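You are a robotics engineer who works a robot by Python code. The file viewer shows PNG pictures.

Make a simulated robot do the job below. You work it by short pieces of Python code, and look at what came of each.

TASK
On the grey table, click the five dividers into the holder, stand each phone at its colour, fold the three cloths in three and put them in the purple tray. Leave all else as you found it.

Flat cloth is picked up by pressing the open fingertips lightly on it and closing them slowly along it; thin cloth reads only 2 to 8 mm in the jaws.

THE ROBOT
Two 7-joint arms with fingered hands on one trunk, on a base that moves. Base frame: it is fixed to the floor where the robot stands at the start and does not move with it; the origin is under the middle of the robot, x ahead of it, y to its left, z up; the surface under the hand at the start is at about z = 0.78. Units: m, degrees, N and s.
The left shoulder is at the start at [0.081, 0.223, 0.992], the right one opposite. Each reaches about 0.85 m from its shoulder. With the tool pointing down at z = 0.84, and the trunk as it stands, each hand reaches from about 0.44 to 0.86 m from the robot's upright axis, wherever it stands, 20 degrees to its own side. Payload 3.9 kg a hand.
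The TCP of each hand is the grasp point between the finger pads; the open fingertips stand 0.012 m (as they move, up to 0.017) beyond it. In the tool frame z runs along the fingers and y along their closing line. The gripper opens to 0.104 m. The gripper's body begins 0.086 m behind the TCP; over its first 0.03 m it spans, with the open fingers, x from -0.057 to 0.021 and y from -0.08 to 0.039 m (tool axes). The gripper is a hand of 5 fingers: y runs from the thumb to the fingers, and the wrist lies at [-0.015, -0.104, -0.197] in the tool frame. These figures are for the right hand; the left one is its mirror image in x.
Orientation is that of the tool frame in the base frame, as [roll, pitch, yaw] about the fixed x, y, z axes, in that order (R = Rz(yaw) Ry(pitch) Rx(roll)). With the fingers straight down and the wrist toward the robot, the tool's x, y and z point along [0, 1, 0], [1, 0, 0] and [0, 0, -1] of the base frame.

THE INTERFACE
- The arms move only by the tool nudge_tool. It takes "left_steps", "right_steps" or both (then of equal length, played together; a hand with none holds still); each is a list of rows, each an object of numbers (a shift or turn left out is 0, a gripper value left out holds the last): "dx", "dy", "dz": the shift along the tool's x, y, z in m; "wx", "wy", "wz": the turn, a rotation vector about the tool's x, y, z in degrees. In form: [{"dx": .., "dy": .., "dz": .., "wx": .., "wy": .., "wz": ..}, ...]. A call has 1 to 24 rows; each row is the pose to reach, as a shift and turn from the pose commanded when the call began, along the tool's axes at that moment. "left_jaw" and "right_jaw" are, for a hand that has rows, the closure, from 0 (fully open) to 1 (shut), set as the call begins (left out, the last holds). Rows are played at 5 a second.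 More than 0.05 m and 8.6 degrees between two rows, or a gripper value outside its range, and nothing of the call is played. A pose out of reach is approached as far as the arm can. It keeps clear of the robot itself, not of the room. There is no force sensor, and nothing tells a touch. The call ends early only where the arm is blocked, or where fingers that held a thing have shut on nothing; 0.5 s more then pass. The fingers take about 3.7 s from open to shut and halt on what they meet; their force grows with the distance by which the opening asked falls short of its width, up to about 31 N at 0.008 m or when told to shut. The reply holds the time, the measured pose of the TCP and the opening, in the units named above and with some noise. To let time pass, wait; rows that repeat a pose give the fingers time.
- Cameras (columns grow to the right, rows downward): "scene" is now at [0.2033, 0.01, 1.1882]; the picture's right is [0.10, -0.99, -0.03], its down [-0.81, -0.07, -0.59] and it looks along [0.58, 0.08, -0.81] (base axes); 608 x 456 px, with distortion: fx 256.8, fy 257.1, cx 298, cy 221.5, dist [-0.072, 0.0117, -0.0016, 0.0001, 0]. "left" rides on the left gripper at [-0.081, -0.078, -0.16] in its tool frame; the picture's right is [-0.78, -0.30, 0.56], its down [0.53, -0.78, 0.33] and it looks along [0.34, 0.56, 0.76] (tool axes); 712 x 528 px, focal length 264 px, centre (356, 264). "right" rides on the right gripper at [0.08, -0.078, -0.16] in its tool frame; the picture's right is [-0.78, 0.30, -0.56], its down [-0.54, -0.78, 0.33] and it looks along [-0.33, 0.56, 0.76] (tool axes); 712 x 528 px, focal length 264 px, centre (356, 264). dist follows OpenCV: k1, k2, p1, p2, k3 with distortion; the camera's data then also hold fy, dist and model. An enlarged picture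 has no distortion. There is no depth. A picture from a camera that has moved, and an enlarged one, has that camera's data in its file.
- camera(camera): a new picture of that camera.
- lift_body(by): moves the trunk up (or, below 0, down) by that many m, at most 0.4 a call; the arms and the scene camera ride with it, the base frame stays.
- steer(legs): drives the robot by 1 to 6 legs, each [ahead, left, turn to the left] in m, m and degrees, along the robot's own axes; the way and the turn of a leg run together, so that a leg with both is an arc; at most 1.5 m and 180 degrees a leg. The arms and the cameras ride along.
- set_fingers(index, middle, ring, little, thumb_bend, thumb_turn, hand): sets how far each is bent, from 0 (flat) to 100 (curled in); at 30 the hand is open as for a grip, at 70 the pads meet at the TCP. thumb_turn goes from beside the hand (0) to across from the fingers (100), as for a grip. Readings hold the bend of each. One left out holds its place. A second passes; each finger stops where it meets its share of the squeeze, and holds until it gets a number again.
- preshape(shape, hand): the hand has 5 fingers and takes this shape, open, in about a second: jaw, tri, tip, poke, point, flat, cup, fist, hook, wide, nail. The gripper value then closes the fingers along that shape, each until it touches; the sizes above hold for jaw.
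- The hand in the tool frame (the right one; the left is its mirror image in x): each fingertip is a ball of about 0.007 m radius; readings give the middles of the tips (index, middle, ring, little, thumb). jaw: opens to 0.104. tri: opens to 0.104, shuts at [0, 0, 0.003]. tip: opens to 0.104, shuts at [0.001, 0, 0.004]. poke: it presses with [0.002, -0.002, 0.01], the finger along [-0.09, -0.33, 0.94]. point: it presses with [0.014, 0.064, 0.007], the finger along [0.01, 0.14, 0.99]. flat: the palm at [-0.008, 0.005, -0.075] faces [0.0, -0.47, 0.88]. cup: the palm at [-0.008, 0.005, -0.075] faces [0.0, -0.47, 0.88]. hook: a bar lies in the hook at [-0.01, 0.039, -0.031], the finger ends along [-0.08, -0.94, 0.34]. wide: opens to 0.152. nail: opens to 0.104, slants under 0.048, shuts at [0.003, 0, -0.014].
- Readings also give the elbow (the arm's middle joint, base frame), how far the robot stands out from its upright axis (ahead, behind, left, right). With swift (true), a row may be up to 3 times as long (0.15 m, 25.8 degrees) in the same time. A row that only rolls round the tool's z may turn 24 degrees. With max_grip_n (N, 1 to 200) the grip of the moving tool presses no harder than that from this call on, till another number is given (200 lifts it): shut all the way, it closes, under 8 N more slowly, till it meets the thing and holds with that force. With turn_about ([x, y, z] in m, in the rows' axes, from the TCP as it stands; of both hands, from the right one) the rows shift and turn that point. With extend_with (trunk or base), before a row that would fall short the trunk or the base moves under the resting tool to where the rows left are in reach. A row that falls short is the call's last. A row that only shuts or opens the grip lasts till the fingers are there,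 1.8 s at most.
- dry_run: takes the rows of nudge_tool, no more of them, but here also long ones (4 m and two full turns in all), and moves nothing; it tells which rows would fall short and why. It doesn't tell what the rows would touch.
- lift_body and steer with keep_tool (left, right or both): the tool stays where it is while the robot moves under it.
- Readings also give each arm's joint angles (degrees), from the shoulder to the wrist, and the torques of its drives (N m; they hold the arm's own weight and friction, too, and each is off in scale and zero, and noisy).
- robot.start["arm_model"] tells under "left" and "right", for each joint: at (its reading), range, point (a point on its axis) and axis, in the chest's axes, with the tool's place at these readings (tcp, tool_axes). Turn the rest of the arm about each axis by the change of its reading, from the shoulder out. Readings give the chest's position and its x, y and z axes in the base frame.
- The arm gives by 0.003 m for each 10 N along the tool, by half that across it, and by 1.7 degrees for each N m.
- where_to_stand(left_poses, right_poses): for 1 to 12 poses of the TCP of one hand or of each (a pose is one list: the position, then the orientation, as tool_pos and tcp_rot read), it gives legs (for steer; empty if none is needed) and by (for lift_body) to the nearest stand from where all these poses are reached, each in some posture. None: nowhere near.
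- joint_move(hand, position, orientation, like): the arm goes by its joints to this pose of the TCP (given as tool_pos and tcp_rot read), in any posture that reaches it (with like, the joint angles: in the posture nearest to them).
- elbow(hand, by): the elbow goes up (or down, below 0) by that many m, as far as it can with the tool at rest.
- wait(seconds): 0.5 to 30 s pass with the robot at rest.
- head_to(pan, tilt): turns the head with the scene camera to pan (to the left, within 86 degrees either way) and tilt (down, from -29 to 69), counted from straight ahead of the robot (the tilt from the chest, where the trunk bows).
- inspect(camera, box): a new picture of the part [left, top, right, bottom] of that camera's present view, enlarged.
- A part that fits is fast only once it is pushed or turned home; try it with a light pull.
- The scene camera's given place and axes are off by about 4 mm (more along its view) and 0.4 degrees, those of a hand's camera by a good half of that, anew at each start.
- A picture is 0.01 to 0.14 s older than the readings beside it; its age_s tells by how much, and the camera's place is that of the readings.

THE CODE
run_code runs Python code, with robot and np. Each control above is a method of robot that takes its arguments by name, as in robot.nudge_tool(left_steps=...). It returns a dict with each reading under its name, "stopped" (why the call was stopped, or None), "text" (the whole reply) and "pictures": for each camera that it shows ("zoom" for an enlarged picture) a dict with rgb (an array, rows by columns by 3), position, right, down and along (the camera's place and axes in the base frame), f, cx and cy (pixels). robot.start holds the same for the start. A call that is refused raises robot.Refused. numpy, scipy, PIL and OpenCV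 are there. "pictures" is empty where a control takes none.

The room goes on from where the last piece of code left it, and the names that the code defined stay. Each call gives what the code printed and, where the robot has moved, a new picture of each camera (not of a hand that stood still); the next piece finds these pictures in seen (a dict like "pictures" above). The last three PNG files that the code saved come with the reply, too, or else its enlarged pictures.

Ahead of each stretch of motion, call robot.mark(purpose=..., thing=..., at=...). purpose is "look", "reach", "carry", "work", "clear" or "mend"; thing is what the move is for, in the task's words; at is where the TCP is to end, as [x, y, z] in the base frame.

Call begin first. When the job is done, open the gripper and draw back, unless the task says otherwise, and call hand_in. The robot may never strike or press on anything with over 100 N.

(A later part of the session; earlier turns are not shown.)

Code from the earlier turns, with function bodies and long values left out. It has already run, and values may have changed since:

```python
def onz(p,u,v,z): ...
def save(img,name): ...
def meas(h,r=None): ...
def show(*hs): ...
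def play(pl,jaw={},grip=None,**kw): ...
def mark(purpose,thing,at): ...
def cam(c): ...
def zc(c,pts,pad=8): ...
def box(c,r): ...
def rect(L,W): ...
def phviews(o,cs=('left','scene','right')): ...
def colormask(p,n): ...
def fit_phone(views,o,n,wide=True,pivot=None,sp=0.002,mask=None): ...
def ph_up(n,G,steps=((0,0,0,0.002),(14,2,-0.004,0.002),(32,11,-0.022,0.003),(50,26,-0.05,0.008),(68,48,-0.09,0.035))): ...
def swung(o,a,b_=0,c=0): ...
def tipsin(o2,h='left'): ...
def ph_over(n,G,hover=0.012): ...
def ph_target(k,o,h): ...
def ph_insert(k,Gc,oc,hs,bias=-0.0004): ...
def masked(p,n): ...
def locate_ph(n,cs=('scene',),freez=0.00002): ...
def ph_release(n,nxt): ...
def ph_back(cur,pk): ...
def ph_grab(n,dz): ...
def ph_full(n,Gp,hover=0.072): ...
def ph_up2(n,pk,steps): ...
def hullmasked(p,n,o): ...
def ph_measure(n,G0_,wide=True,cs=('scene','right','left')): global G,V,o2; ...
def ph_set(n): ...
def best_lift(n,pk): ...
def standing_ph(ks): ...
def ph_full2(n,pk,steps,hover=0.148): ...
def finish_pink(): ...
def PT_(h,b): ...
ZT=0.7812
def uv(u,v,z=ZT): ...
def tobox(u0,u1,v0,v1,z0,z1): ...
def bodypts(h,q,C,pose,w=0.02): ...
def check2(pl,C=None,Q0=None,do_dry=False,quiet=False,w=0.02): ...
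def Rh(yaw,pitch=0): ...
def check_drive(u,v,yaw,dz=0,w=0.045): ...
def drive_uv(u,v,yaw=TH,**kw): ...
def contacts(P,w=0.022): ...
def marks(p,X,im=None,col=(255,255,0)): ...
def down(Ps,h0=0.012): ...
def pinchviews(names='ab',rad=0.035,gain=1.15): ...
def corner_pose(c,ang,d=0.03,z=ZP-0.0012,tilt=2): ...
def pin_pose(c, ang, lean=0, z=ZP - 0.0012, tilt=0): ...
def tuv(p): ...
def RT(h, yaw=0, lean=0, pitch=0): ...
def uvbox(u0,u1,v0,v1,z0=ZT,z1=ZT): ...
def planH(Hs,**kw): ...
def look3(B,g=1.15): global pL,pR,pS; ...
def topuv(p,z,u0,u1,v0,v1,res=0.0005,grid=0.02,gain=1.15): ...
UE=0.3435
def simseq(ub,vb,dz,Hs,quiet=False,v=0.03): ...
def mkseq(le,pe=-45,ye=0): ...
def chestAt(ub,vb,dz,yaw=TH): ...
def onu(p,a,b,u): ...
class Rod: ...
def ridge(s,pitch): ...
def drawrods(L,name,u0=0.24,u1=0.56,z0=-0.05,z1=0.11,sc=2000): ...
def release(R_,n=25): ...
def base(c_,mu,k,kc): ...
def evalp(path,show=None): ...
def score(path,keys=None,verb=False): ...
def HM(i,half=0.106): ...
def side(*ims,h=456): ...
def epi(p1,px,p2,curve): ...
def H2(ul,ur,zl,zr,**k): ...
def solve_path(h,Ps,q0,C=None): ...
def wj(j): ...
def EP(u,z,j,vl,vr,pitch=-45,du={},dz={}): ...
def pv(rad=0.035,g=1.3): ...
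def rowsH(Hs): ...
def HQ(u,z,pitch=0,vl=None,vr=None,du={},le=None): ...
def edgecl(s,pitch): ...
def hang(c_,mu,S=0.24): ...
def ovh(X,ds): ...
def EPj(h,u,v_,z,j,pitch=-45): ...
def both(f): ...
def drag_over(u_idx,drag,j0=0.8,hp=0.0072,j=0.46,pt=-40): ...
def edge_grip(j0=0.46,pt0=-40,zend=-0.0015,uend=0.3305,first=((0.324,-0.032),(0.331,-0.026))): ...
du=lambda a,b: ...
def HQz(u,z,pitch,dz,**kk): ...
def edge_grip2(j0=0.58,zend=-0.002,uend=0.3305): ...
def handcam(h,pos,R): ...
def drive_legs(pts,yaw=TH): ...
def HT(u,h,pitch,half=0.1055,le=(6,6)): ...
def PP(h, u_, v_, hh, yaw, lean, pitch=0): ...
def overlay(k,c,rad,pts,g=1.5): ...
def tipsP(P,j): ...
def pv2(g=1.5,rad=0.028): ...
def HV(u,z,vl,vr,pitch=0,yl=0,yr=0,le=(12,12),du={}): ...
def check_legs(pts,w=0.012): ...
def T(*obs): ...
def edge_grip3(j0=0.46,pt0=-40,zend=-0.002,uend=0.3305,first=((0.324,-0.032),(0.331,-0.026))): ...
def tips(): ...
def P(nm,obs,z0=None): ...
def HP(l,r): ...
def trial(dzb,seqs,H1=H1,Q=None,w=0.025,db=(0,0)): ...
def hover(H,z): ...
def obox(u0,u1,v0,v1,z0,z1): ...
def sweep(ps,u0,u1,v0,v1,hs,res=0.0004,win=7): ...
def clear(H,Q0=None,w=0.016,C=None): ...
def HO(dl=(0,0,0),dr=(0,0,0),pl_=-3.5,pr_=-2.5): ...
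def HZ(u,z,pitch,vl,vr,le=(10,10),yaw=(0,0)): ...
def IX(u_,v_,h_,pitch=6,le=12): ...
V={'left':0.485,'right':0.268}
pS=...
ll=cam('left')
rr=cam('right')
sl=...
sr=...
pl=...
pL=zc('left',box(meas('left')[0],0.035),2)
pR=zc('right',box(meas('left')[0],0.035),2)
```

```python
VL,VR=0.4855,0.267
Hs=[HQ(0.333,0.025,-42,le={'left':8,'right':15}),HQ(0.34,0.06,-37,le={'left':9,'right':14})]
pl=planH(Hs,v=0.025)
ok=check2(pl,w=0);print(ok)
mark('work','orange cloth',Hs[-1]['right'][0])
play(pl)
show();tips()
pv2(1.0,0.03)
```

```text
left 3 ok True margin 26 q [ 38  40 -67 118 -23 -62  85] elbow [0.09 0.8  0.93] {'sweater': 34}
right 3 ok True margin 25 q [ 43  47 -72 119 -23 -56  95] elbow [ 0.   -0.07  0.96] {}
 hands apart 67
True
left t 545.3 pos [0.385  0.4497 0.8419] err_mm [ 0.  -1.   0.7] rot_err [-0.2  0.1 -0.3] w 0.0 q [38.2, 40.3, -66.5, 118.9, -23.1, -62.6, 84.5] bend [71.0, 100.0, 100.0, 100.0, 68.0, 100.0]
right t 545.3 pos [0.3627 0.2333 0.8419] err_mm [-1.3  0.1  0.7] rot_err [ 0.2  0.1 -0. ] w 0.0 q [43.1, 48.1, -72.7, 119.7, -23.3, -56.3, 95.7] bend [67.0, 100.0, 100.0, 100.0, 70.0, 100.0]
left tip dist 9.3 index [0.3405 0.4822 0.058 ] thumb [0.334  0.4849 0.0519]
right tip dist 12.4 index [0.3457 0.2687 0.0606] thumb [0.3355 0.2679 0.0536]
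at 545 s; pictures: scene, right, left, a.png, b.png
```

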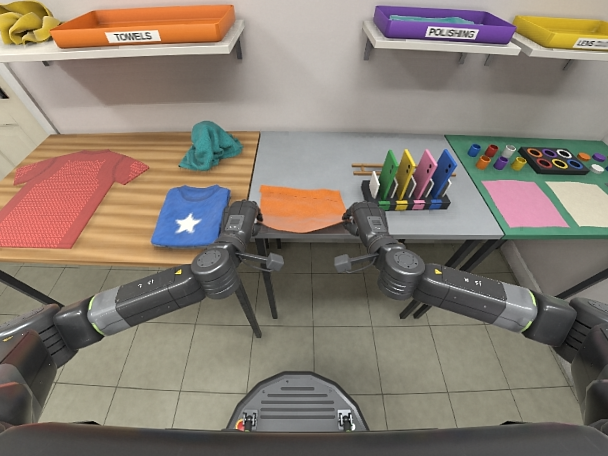

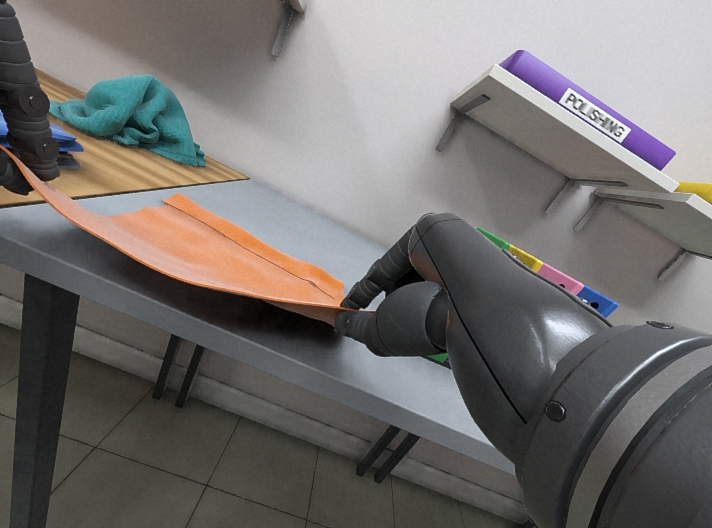

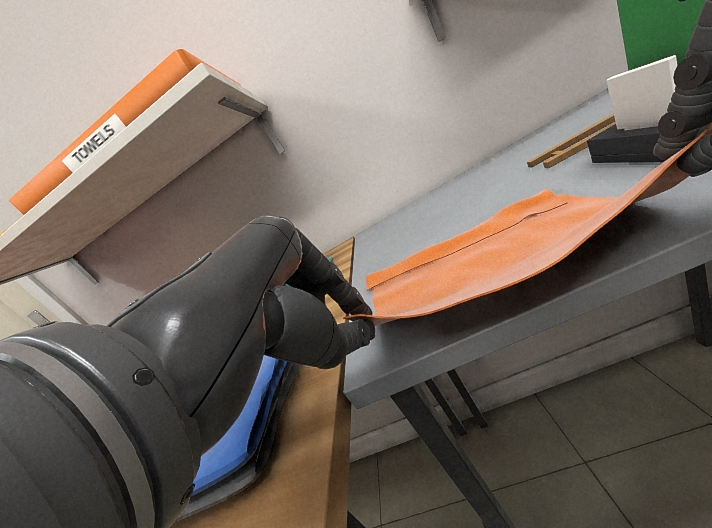

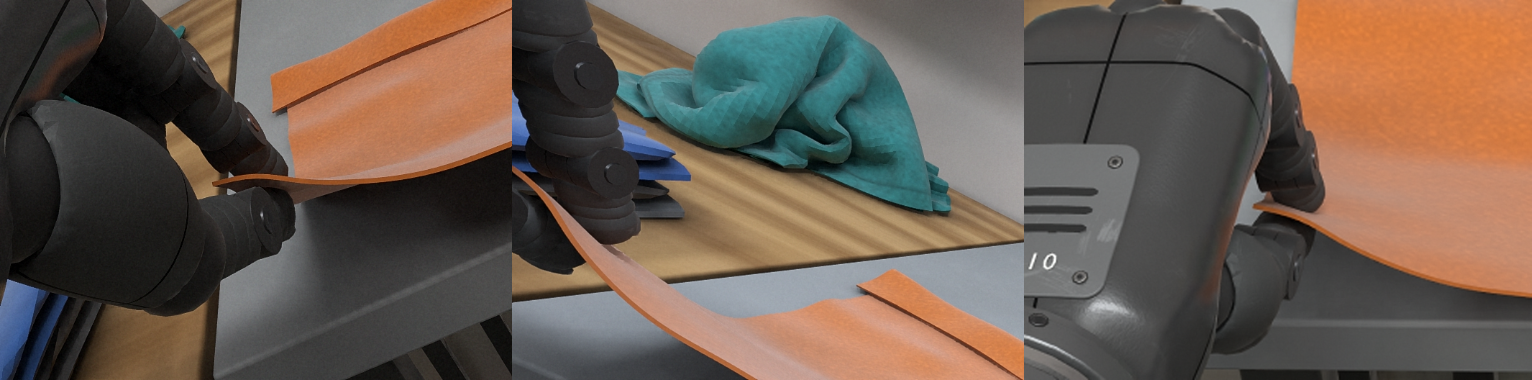

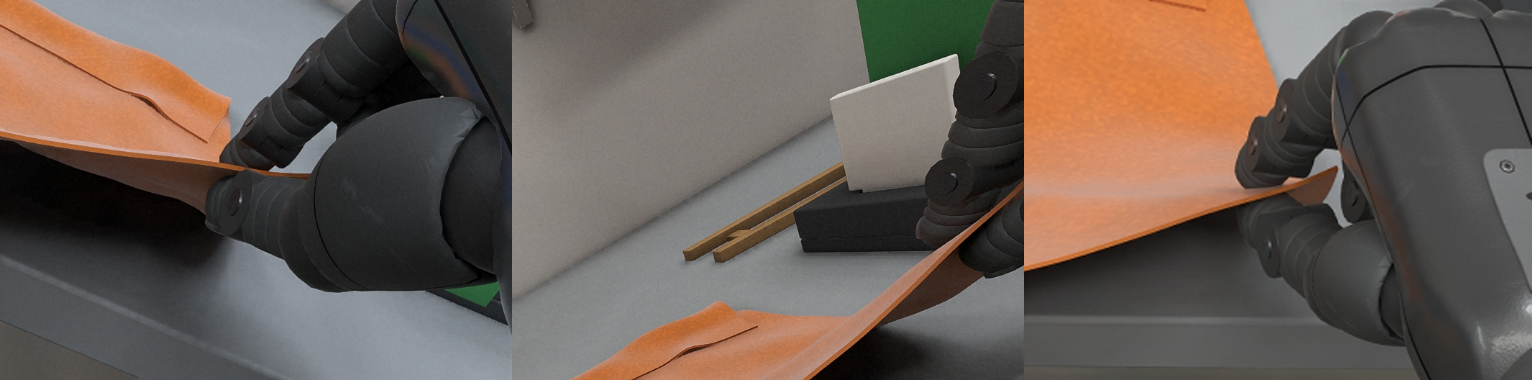

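```python
LE={'left':10,'right':12}
VL,VR=0.488,0.2645
Hs=[HQ(0.36,0.16,-20),HQ(0.34,0.255,-8),HQ(0.313,0.262,-6)]
pl=planH(Hs,v=0.03)
ok=check2(pl,do_dry=True,w=0);print(ok)
if ok:
    play(pl)
    show();tips()
    look3(uvbox(0.29,0.35,0.24,0.51,ZT,ZT+0.28),1.15)
```

```text
left 10 ok True margin 21 q [ 82  39 -59 120  54 -94  71] elbow [0.19 0.79 1.09] {}
right 10 ok True margin 21 q [ 83  45 -60 121  57 -89  72] elbow [ 0.1  -0.07  1.1 ] {}
 hands apart 67
dry 10 rows: every row is in reach
left fingertips at the last pose, as now bent (base frame): [[0.358, 0.453, 1.041], [0.353, 0.474, 1.1], [0.352, 0.493, 1.104], [0.351, 0.505, 1.105], [0.348, 0.457, 1.039]]
right fingertips at the last pose, as now bent (base frame): [[0.343, 0.234, 1.04], [0.327, 0.213, 1.099], [0.322, 0.196, 1.101], [0.32, 0.184, 1.104], [0.33, 0.235, 1.039]]
True
left t 547.8 pos [0.359  0.4556 1.043 ] err_mm [ 0.7 -0.2 -0.2] rot_err [-0.1  0.2  0. ] w 0.0 q [74.3, 34.7, -49.1, 120.6, 49.4, -100.3, 66.8] bend [71.0, 100.0, 100.0, 100.0, 68.0, 100.0]
right t 547.8 pos [0.337  0.2325 1.0435] err_mm [ 0.1 -0.8  0.3] rot_err [ 0.1  0.1 -0.1] w 0.0 q [82.6, 44.9, -59.4, 122.0, 56.8, -89.2, 71.9] bend [66.0, 100.0, 100.0, 100.0, 70.0, 100.0]
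left tip dist 10.3 index [0.3137 0.4854 0.2586] thumb [0.3039 0.4882 0.2575]
right tip dist 11.1 index [0.3192 0.2653 0.2585] thumb [0.3081 0.2649 0.258 ]
at 548 s; pictures: scene, right, left, a.png, b.png, c.png
```

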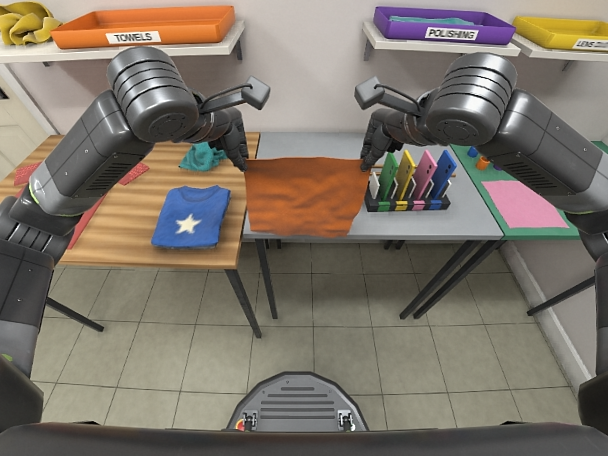

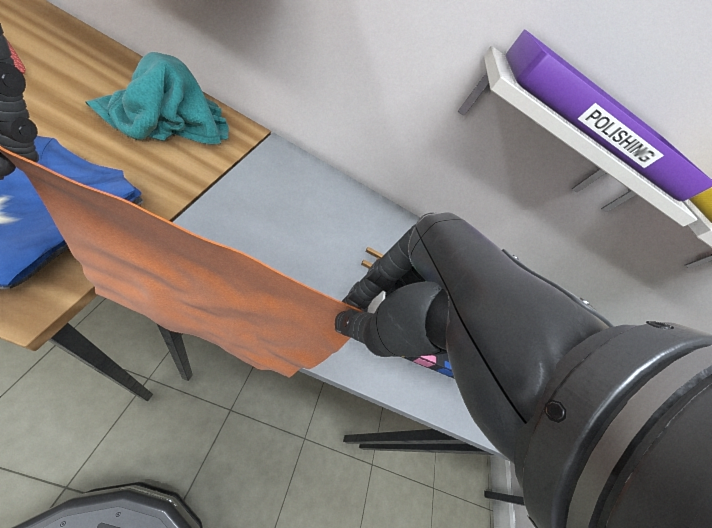

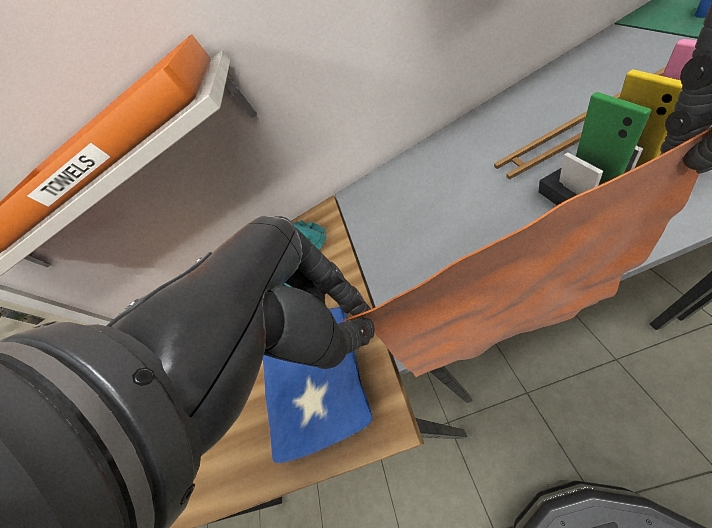

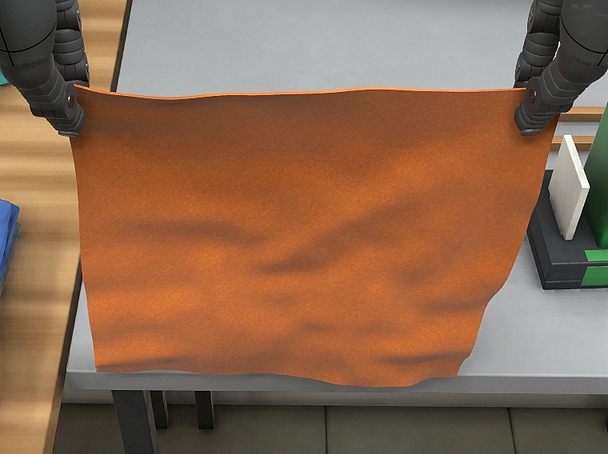

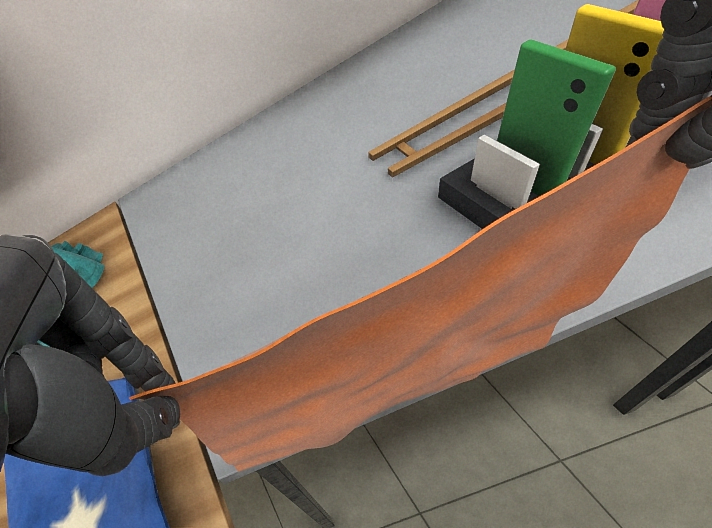

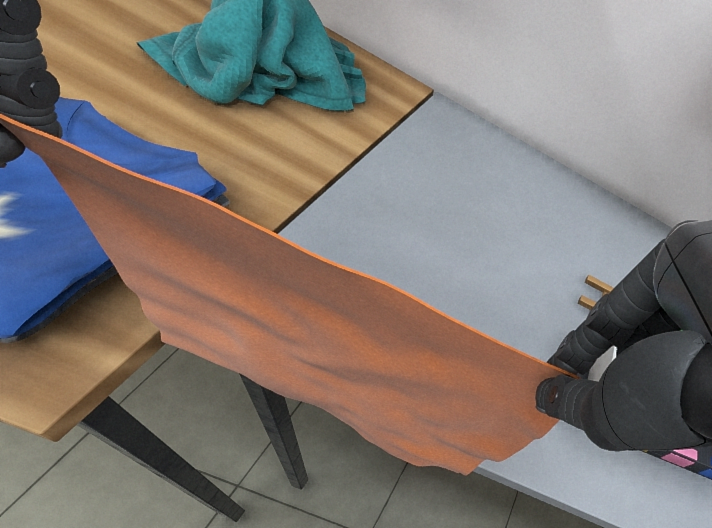

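```python
P('BL',[(pS,97,372),(pL,240,472)]);P('BL',[(pS,97,372),(pR,162,343)]);P('BR',[(pS,456,377),(pR,466,475)]);P('BR',[(pS,456,377),(pL,548,346)])
P('TL',[(pL,131,398),(pS,62,88)])
cBL=uv(0.325,0.503,ZT+0.03);cBR=uv(0.325,0.258,ZT+0.03)
ZL={k:zc(k,box(cBL,0.04),2) for k in('left','right','scene')}
ZR={k:zc(k,box(cBR,0.04),2) for k in('left','right','scene')}
save(side(*[np.clip(ZL[k]['rgb']*1.3,0,255) for k in ZL],h=456),'a.png')
save(side(*[np.clip(ZR[k]['rgb']*1.3,0,255) for k in ZR],h=456),'b.png')
```

```text
BL [0.3404 0.5135 0.0031] [0.001, 0.001]
BL [0.3224 0.5114 0.0327] [0.0043, 0.0043]
BR [0.3266 0.2597 0.0177] [0.004, 0.004]
BR [0.3164 0.26   0.0447] [0.0113, 0.0113]
TL [0.3077 0.492  0.2753] [0.0029, 0.0029]
at 550 s; pictures: a.png, b.png
```

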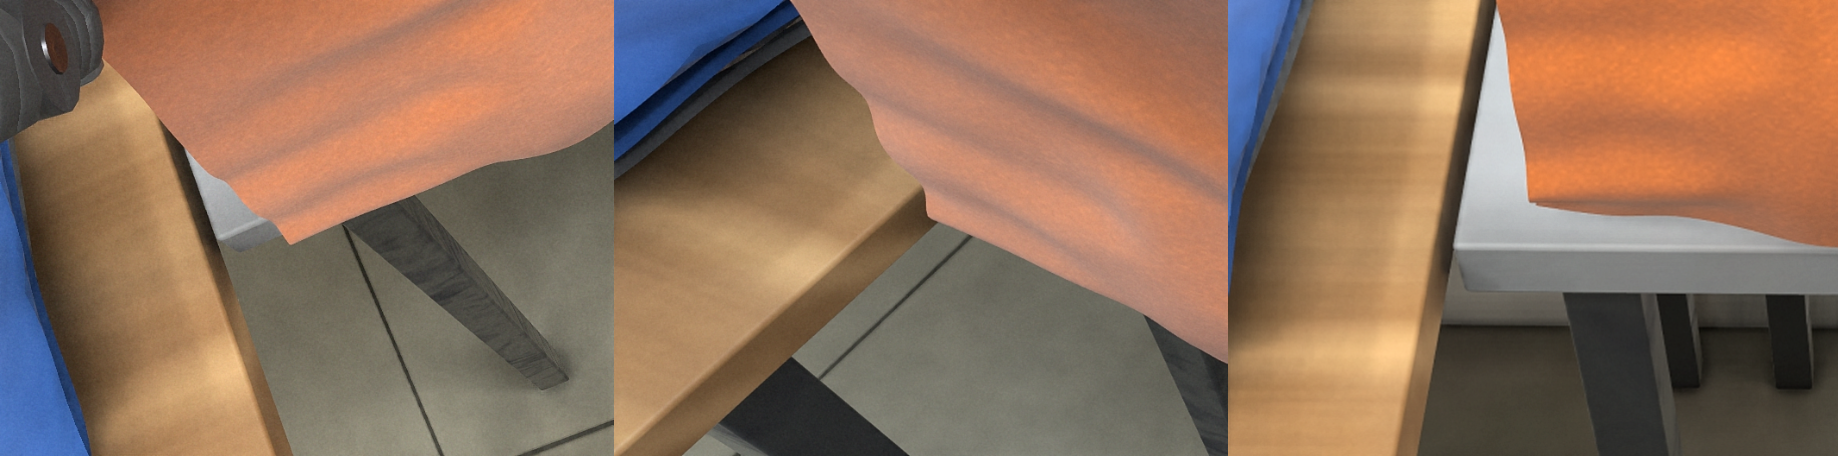

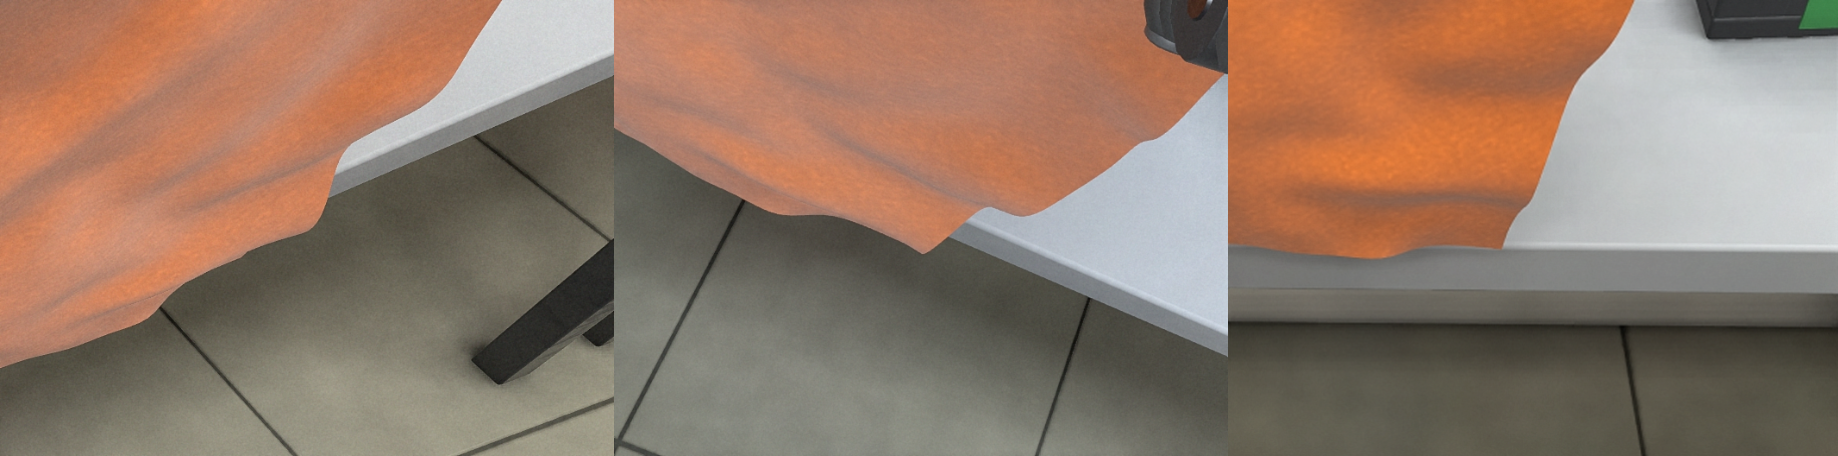

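```python
s=528/456;s2=454/456
a=P('BL',[(ZL['left'],290*s,244*s),(ZL['right'],315*s,216*s)]);P('BL',[(ZL['left'],290*s,244*s),(ZL['scene'],301*s2,202*s2)])
b=P('BR',[(ZR['right'],309*s,253*s),(ZR['scene'],275*s2,248*s2)])
Hs=[HQ(0.311,0.21,-6),HQ(0.315,0.15,-1),HQ(0.39,0.088,3),HQ(0.48,0.068,0),HQ(0.524,0.068,-10)]
pl=planH(Hs,v=0.022)
ok=check2(pl,do_dry=True,w=0);print(ok)
```

```text
BL [0.3185 0.5044 0.0554] [0.0003, 0.0003]
BL [0.3185 0.5046 0.0541] [0.0, 0.0]
BR [0.3233 0.2597 0.0239] [0.0031, 0.0031]
left 18 ok True margin 18 q [ 70  22 -68  67  37 -51  52] elbow [0.21 0.7  1.02] {}
right 18 ok True margin 21 q [ 70  26 -69  68  41 -48  51] elbow [0.14 0.02 1.02] {'phones': 30, 'holder': 18}
 hands apart 69
dry 18 rows: every row is in reach
left fingertips at the last pose, as now bent (base frame): [[0.569, 0.432, 0.847], [0.559, 0.454, 0.905], [0.558, 0.472, 0.908], [0.557, 0.485, 0.91], [0.558, 0.436, 0.844]]
right fingertips at the last pose, as now bent (base frame): [[0.553, 0.214, 0.846], [0.533, 0.193, 0.904], [0.528, 0.176, 0.906], [0.526, 0.164, 0.909], [0.541, 0.214, 0.845]]
True
at 550 s; pictures: scene
```

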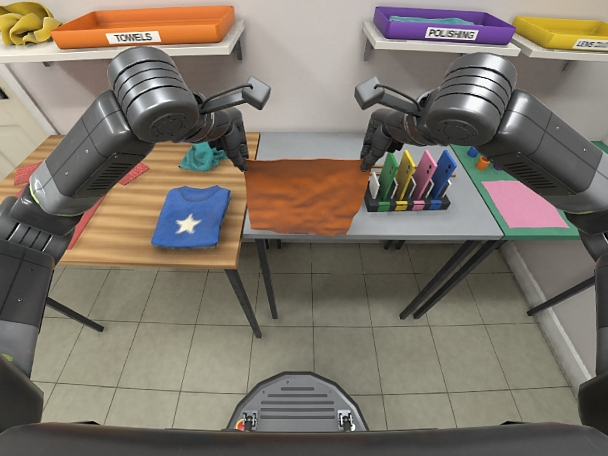

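```python
cBL=uv(0.32,0.503,ZT+0.045);cBR=uv(0.32,0.258,ZT+0.045)
ZL={k:zc(k,box(cBL,0.025),2) for k in('left','right','scene')}
ZR={k:zc(k,box(cBR,0.03),2) for k in('left','right','scene')}
save(side(*[np.clip(ZL[k]['rgb']*1.3,0,255) for k in ZL],h=456),'a.png')
save(side(*[np.clip(ZR[k]['rgb']*1.3,0,255) for k in ZR],h=456),'b.png')
pS=zc('scene',uvbox(0.30,0.34,0.24,0.52,ZT+0.02,ZT+0.10),2);save(np.clip(pS['rgb']*1.3,0,255),'c.png')
```

```text
at 550 s; pictures: a.png, b.png, c.png
```

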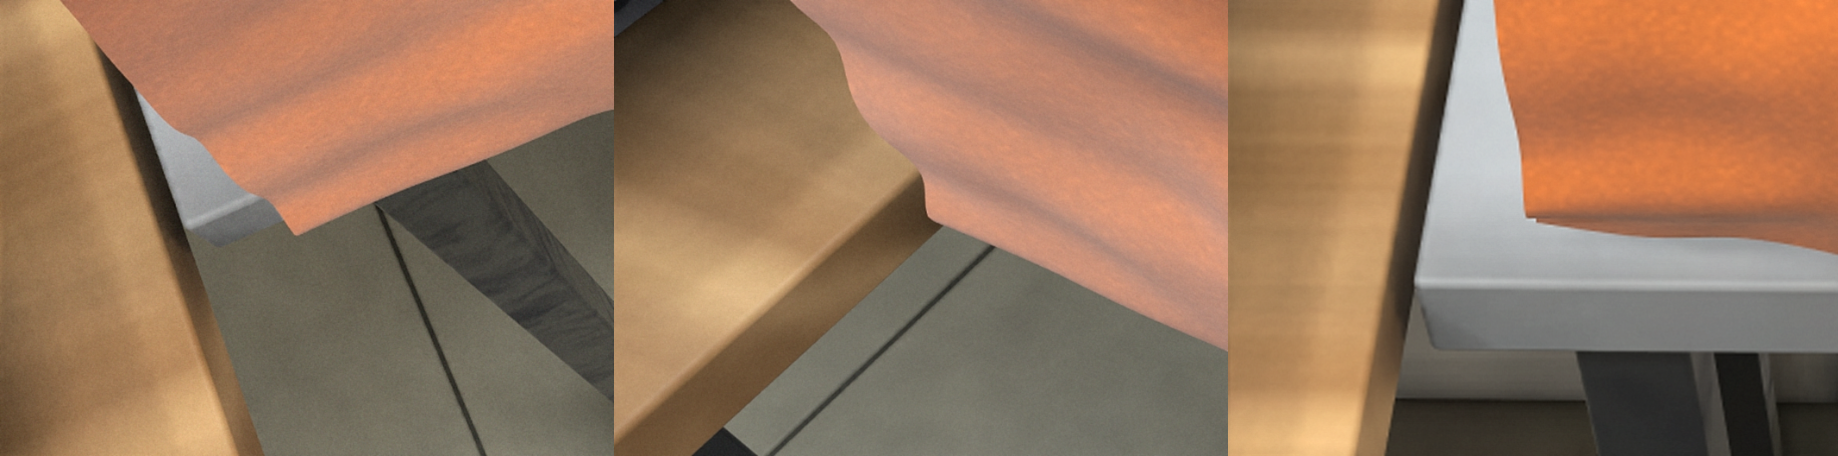

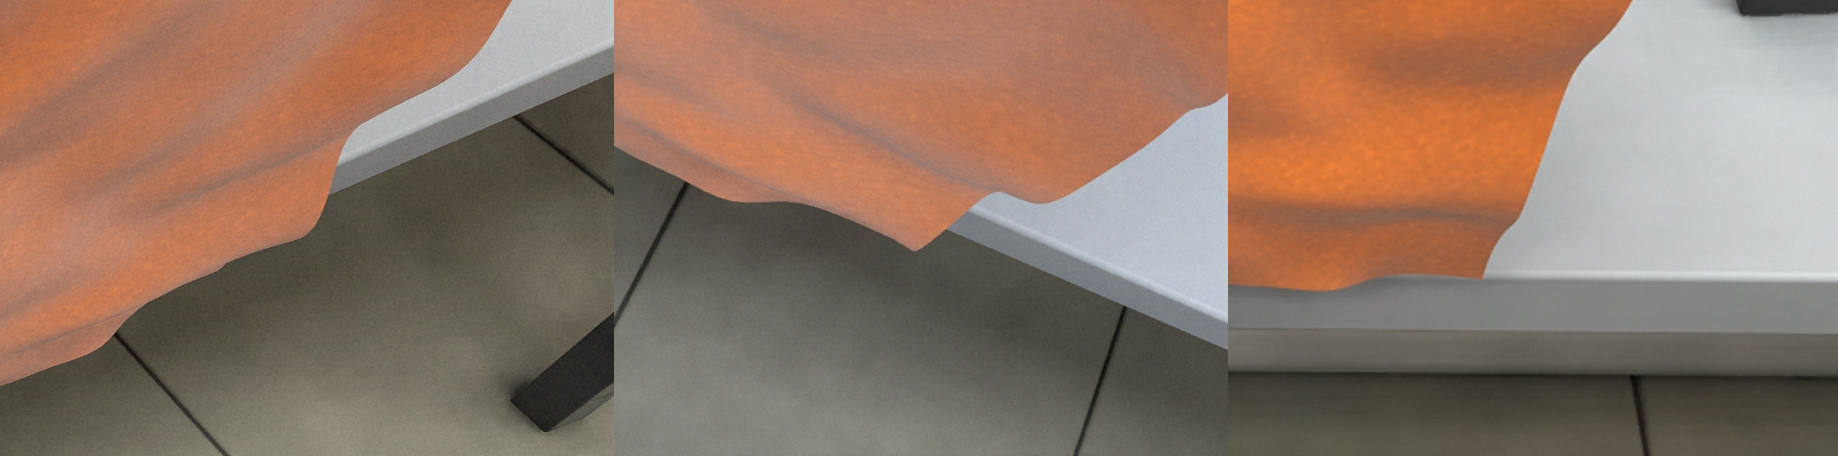

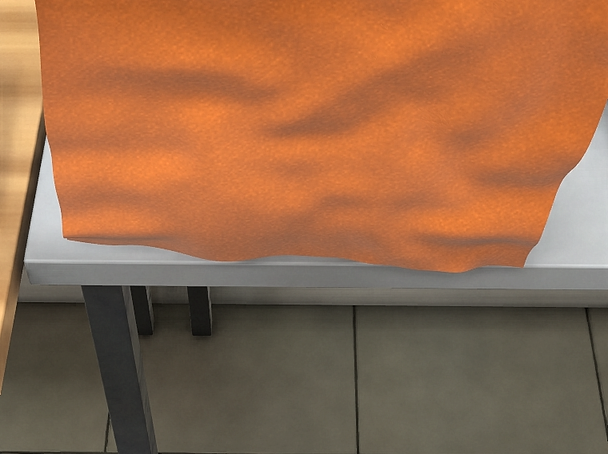

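```python
Hs=[HQ(0.304,0.23,-7),HQ(0.306,0.15,-2),HQ(0.39,0.088,3),HQ(0.48,0.068,0),HQ(0.524,0.068,-10)]
pl=planH(Hs,v=0.022)
ok=check2(pl,do_dry=True,w=0);print(ok)
if ok:
    mark('work','orange cloth',Hs[-1]['right'][0])
    play(pl)
    show();tips()
    look3(uvbox(0.32,0.55,0.24,0.52,ZT-0.01,ZT+0.07),1.15)
```

```text
left 18 ok True margin 18 q [ 70  22 -68  67  37 -51  52] elbow [0.21 0.7  1.02] {}
right 18 ok True margin 19 q [ 70  26 -70  68  41 -48  51] elbow [0.14 0.02 1.02] {'phones': 30, 'holder': 18}
 hands apart 69
dry 18 rows: every row is in reach
left fingertips at the last pose, as now bent (base frame): [[0.569, 0.432, 0.847], [0.559, 0.454, 0.905], [0.558, 0.472, 0.908], [0.557, 0.485, 0.91], [0.558, 0.436, 0.844]]
right fingertips at the last pose, as now bent (base frame): [[0.553, 0.214, 0.846], [0.533, 0.193, 0.904], [0.528, 0.176, 0.906], [0.526, 0.164, 0.909], [0.541, 0.214, 0.845]]
True
left t 554.0 pos [0.5687 0.4344 0.8491] err_mm [ 0.3 -1.1 -0.1] rot_err [-0.1  0.2 -0.1] w 0.0 q [65.0, 20.6, -58.7, 68.2, 33.1, -54.8, 47.0] bend [71.0, 100.0, 100.0, 100.0, 68.0, 100.0]
right t 554.0 pos [0.5459 0.2128 0.8486] err_mm [-1.  -0.3 -0.6] rot_err [ 0.2  0.  -0.2] w 0.0 q [69.3, 26.8, -68.4, 70.1, 40.1, -49.0, 52.0] bend [66.0, 100.0, 100.0, 100.0, 70.0, 100.0]
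left tip dist 10.3 index [0.5247 0.4844 0.0647] thumb [0.515  0.4872 0.0629]
right tip dist 13.0 index [0.5293 0.2657 0.0641] thumb [0.5163 0.2651 0.0625]
at 555 s; pictures: scene, right, left, a.png, b.png, c.png
```

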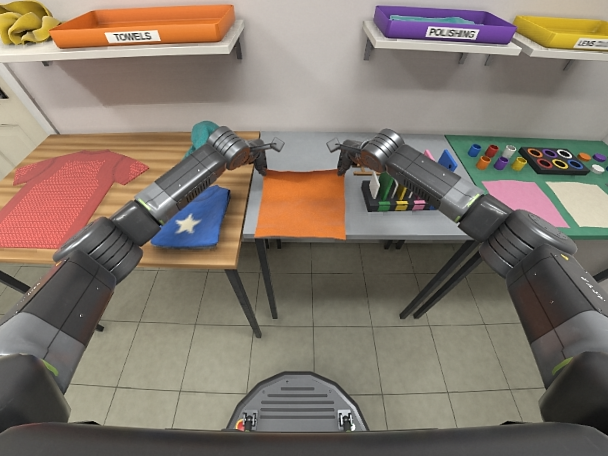

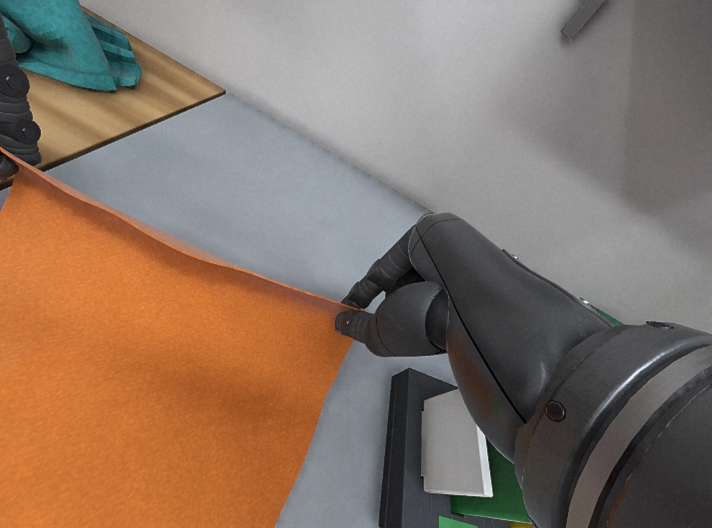

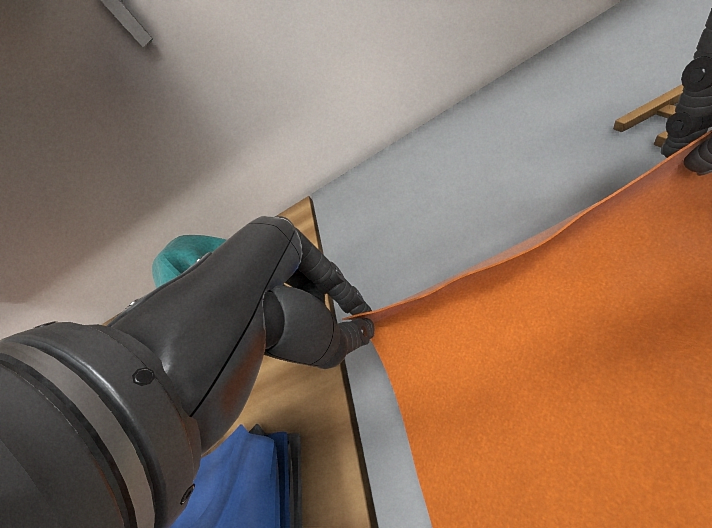

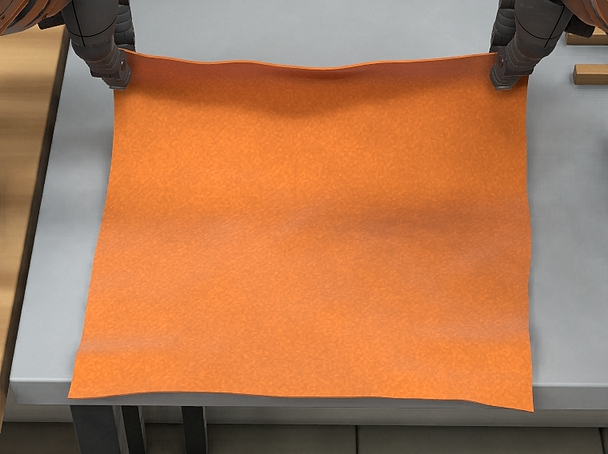

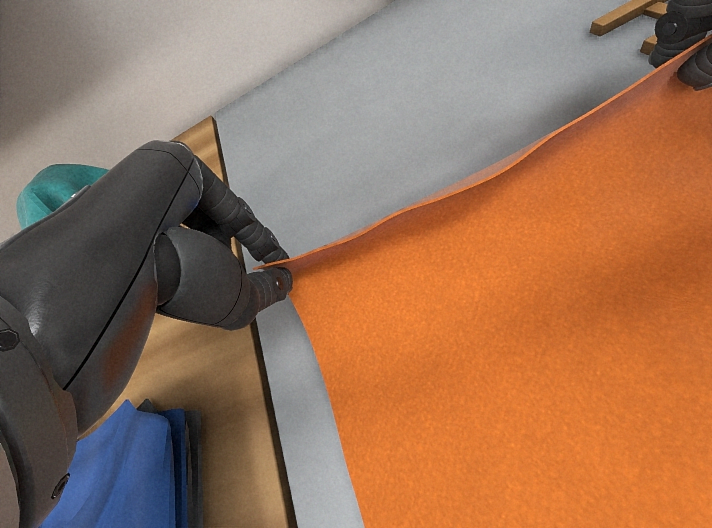

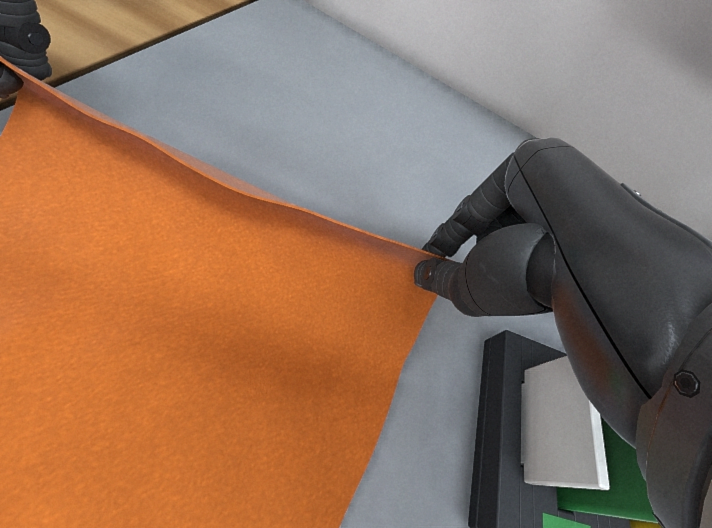

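```python
for px in ((68,398),(100,398),(150,392),(230,394),(320,397),(420,399),(480,403),(510,408),(534,411),(85,320),(103,220),(113,130),(529,320),(529,220),(528,130)):
    print(px,np.round(tuv(onz(pS,*px,ZT+0.002)),4))
cl=[(255,268),(290,259),(340,241),(400,211),(450,194),(500,171),(560,128),(620,93),(700,43)]
for px in ((135,54),(200,62),(310,68),(400,61),(480,55)):
    a,e=epi(pS,px,pL,cl);print(px,np.round(a-[0,0,ZT],4),e)
```

```text
(68, 398) [0.3303 0.5044 0.7832]
(100, 398) [0.3304 0.4876 0.7832]
(150, 392) [0.3345 0.4616 0.7832]
(230, 394) [0.3335 0.4193 0.7832]
(320, 397) [0.3319 0.3719 0.7832]
(420, 399) [0.3309 0.3193 0.7832]
(480, 403) [0.3286 0.288  0.7832]
(510, 408) [0.3255 0.2725 0.7832]
(534, 411) [0.3236 0.2602 0.7832]
(85, 320) [0.3831 0.5009 0.7832]
(103, 220) [0.4586 0.4982 0.7832]
(113, 130) [0.5357 0.4993 0.7832]
(529, 320) [0.3848 0.256  0.7832]
(529, 220) [0.4605 0.2476 0.7832]
(528, 130) [0.5378 0.2397 0.7832]
(135, 54) [0.5146 0.4768 0.0798] 0.0002
(200, 62) [0.5127 0.44   0.0759] 0.0002
(310, 68) [0.5104 0.3775 0.0738] 0.0004
(400, 61) [0.5173 0.3258 0.0735] 0.0002
(480, 55) [0.5215 0.2796 0.0749] 0.0
at 555 s; pictures: none, as the robot has not moved
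```

```python
Hs=[HQ(0.497,0.074,-16,du=du(0.001,-0.001)),HQ(0.459,0.060,-28,du=du(0.002,-0.002)),HQ(0.438,0.038,-38,du=du(0.003,-0.003)),HQ(0.431,0.022,-42,du=du(0.004,-0.004))]
pl=planH(Hs,v=0.018)
ok=check2(pl,do_dry=True,w=0);print(ok)
if ok:
    mark('work','orange cloth',Hs[-1]['right'][0])
    play(pl)
    show();tips()
    look3(uvbox(0.32,0.52,0.24,0.52,ZT-0.01,ZT+0.03),1.15)
```

```text
left 9 ok True margin 45 q [ 33  28 -53  94 -33 -40  84] elbow [0.09 0.75 0.89] {'sweater': 21}
right 9 ok True margin 46 q [ 36  35 -59  96 -33 -40  93] elbow [ 0.02 -0.01  0.91] {'phones': 30, 'holder': 15}
 hands apart 69
dry 9 rows: every row is in reach
left fingertips at the last pose, as now bent (base frame): [[0.482, 0.441, 0.802], [0.443, 0.465, 0.844], [0.44, 0.484, 0.846], [0.439, 0.496, 0.846], [0.474, 0.444, 0.794]]
right fingertips at the last pose, as now bent (base frame): [[0.458, 0.224, 0.804], [0.409, 0.205, 0.844], [0.404, 0.189, 0.844], [0.401, 0.176, 0.846], [0.447, 0.223, 0.796]]
True
left t 556.9 pos [0.4801 0.4429 0.8031] err_mm [ 0.3 -1.2 -0.1] rot_err [ 0.1  0.1 -0.1] w 0.0 q [33.2, 28.3, -53.1, 94.2, -32.5, -40.7, 83.0] bend [71.0, 100.0, 100.0, 100.0, 68.0, 100.0]
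right t 556.9 pos [0.4498 0.2228 0.8034] err_mm [-0.6  0.4  0.2] rot_err [ 0.3  0.2 -0.2] w 0.0 q [36.3, 35.4, -59.6, 96.9, -33.0, -41.0, 93.1] bend [67.0, 100.0, 100.0, 100.0, 70.0, 100.0]
left tip dist 10.3 index [0.4374 0.4844 0.0193] thumb [0.4301 0.4872 0.0126]
right tip dist 13.0 index [0.4335 0.2664 0.0227] thumb [0.4233 0.2658 0.0145]
at 557 s; pictures: scene, right, left, a.png, b.png, c.png
```

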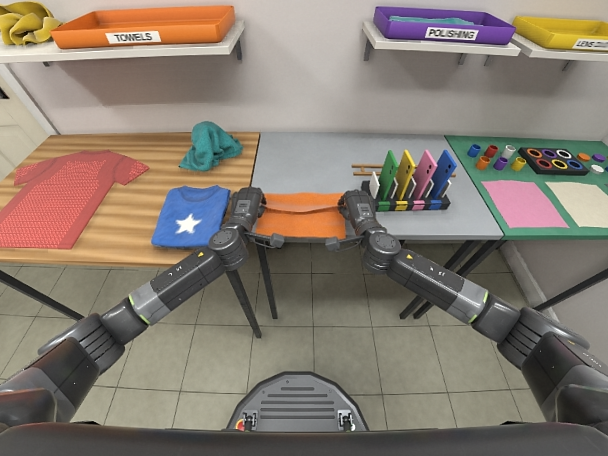

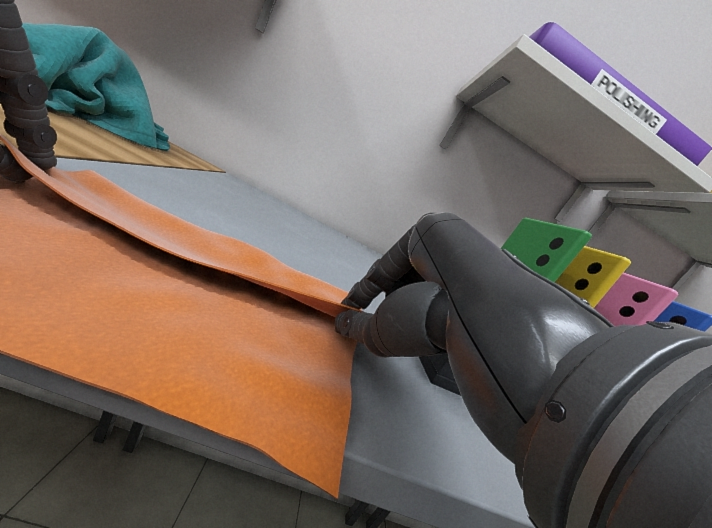

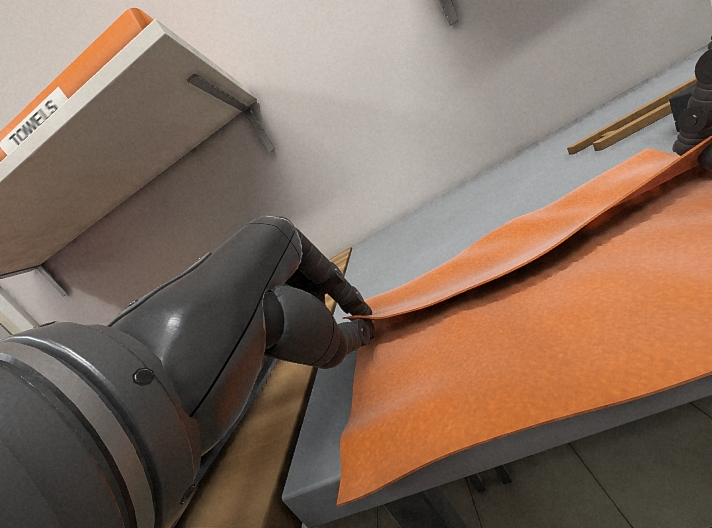

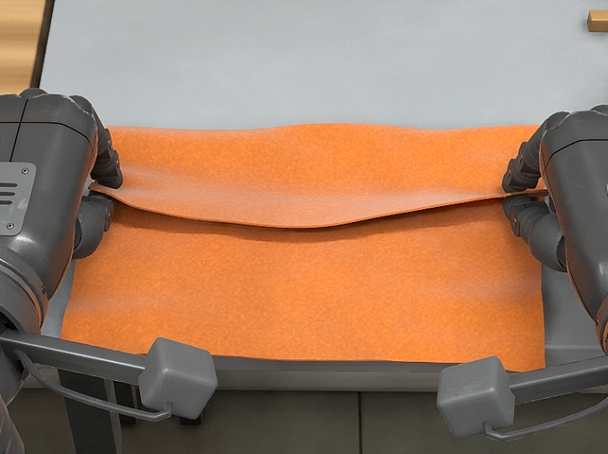

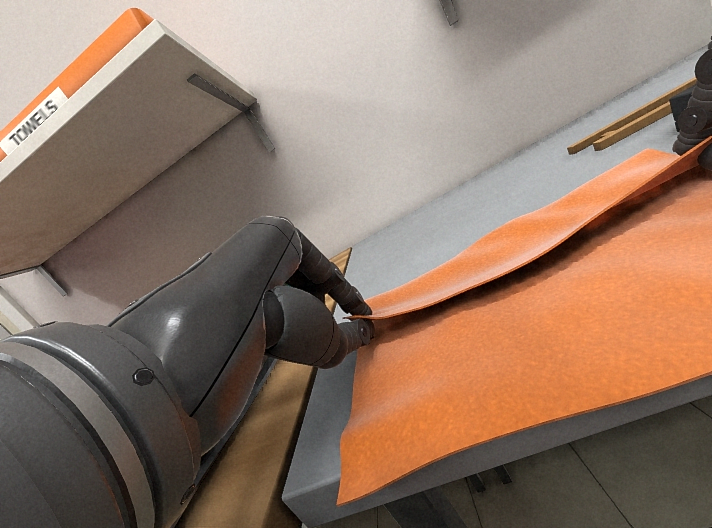

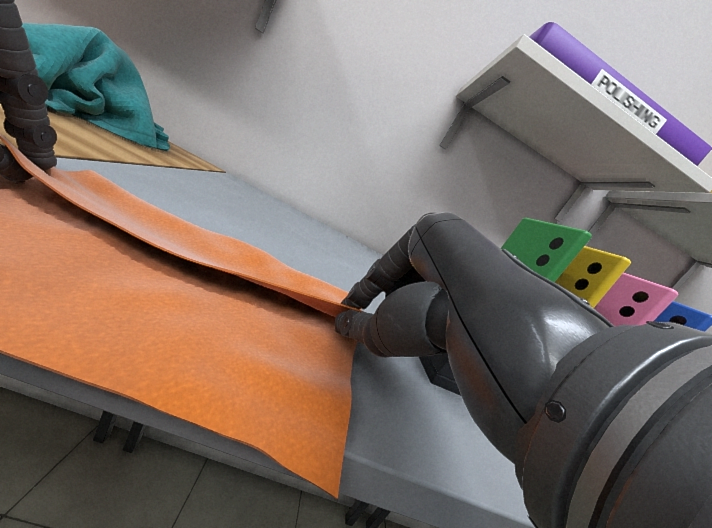

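```python
cr=[(8,148),(40,180),(100,218),(170,252),(230,272),(290,291),(360,308)]
cl=[(345,318),(380,318),(430,304),(500,275),(560,243),(610,207),(660,172),(705,142)]
for px in ((115,196),(160,212),(230,224),(310,228),(400,212),(460,202),(500,197)):
    a,e=epi(pS,px,pR,cr);b,e2=epi(pS,px,pL,cl);print(px,np.round(a-[0,0,ZT],4),e,np.round(b-[0,0,ZT],4),e2)
for px in ((230,356),(320,360),(420,362),(540,371),(120,127),(230,129),(340,123),(440,129),(530,125)):
    print(px,np.round(tuv(onz(pS,*px,ZT+0.002)),4),np.round(tuv(onz(pS,*px,ZT+0.01)),4))
P('hemL',[(pL,337,505),(pS,58,357)]);P('hemR',[(pR,338,498),(pS,545,372)])
```

```text
(115, 196) [0.4218 0.4803 0.0241] 0.0 [0.4226 0.4804 0.0232] 0.0002
(160, 212) [0.4148 0.4565 0.0192] 0.0002 [0.4145 0.4563 0.0197] 0.0
(230, 224) [0.4092 0.4193 0.0166] 0.0 [0.4076 0.4195 0.0185] 0.0004
(310, 228) [0.4056 0.3772 0.0179] 0.0002 [0.403  0.3772 0.0206] 0.0002
(400, 212) [0.4155 0.3297 0.0198] 0.0 [0.4135 0.3299 0.0218] 0.0002
(460, 202) [0.4194 0.2985 0.0235] 0.0008 [0.4177 0.2984 0.0254] 0.0
(500, 197) [0.4183 0.2777 0.0287] 0.0002 [0.4192 0.2776 0.0279] 0.0002
(230, 356) [0.3341 0.4174 0.7832] [0.3283 0.417  0.7912]
(320, 360) [0.3319 0.3724 0.7832] [0.3262 0.3726 0.7912]
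(420, 362) [0.331  0.3225 0.7832] [0.3253 0.3234 0.7912]
(540, 371) [0.3259 0.2631 0.7832] [0.3203 0.2649 0.7912]
(120, 127) [0.4957 0.4858 0.7832] [0.4876 0.4844 0.7912]
(230, 129) [0.4945 0.4225 0.7832] [0.4865 0.422  0.7912]
(340, 123) [0.4999 0.3593 0.7832] [0.4918 0.3597 0.7912]
(440, 129) [0.4955 0.3019 0.7832] [0.4874 0.3031 0.7912]
(530, 125) [0.4992 0.2498 0.7832] [0.491  0.2518 0.7912]
hemL [0.3316 0.5032 0.0025] [0.0007, 0.0007]
hemR [0.325  0.2606 0.0007] [0.001, 0.001]
at 557 s; pictures: none, as the robot has not moved
```

```python
V={'left':VL,'right':VR};u0={'left':0.431,'right':0.423}
seq=[(-0.0005,0.014,.93,-42),(-0.002,.0135,.87,-42),(-0.006,.013,.82,-42),(-0.016,.013,.8,-42.5),(-0.033,.0145,.8,-43)]
Hs=[both(lambda h:EPj(h,u0[h]+u_,V[h],z_,j_,p_)) for u_,z_,j_,p_ in seq]
Hs+=[both(lambda h:EPj(h,u_,V[h],z_,j_,p_)) for u_,z_,j_,p_ in ((0.37,.019,.8,-44),(0.343,.021,.8,-45),(0.317,.017,.8,-45))]
pl=rowsH(Hs)
print(check2(pl,w=0.008))
mark('clear','orange cloth',Hs[-1]['right'][0])
play(pl,jaw={'left':0.8,'right':0.8})
show()
look3(uvbox(0.32,0.52,0.24,0.52,ZT-0.01,ZT+0.03),1.15)
save(topuv(pS,ZT+0.004,0.31,0.52,0.23,0.53),'b.png')
```

```text
left 8 ok True margin 30 q [ 19  35 -53 114 -44 -49  86] elbow [0.02 0.78 0.87] {'sweater': 22}
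right 8 ok True margin 29 q [ 24  42 -60 115 -44 -50  96] elbow [-0.05 -0.04  0.9 ] {'holder': 15}
 hands apart 70
True
left t 559.2 pos [0.3737 0.4544 0.8144] err_mm [ 0.1 -0.4  0.7] rot_err [-0.3  0.2 -0. ] w 0.0211 q [18.9, 35.1, -52.9, 114.6, -43.6, -49.6, 85.7] bend [61.0, 93.0, 95.0, 96.0, 62.0, 100.0]
right t 559.2 pos [0.351  0.2315 0.8145] err_mm [-1.1  0.3  0.9] rot_err [ 0.3 -0.2 -0.2] w 0.0221 q [23.6, 42.4, -59.3, 115.4, -44.6, -50.5, 95.8] bend [61.0, 93.0, 95.0, 96.0, 61.0, 100.0]
at 559 s; pictures: scene, right, left, a.png, c.png, b.png
```

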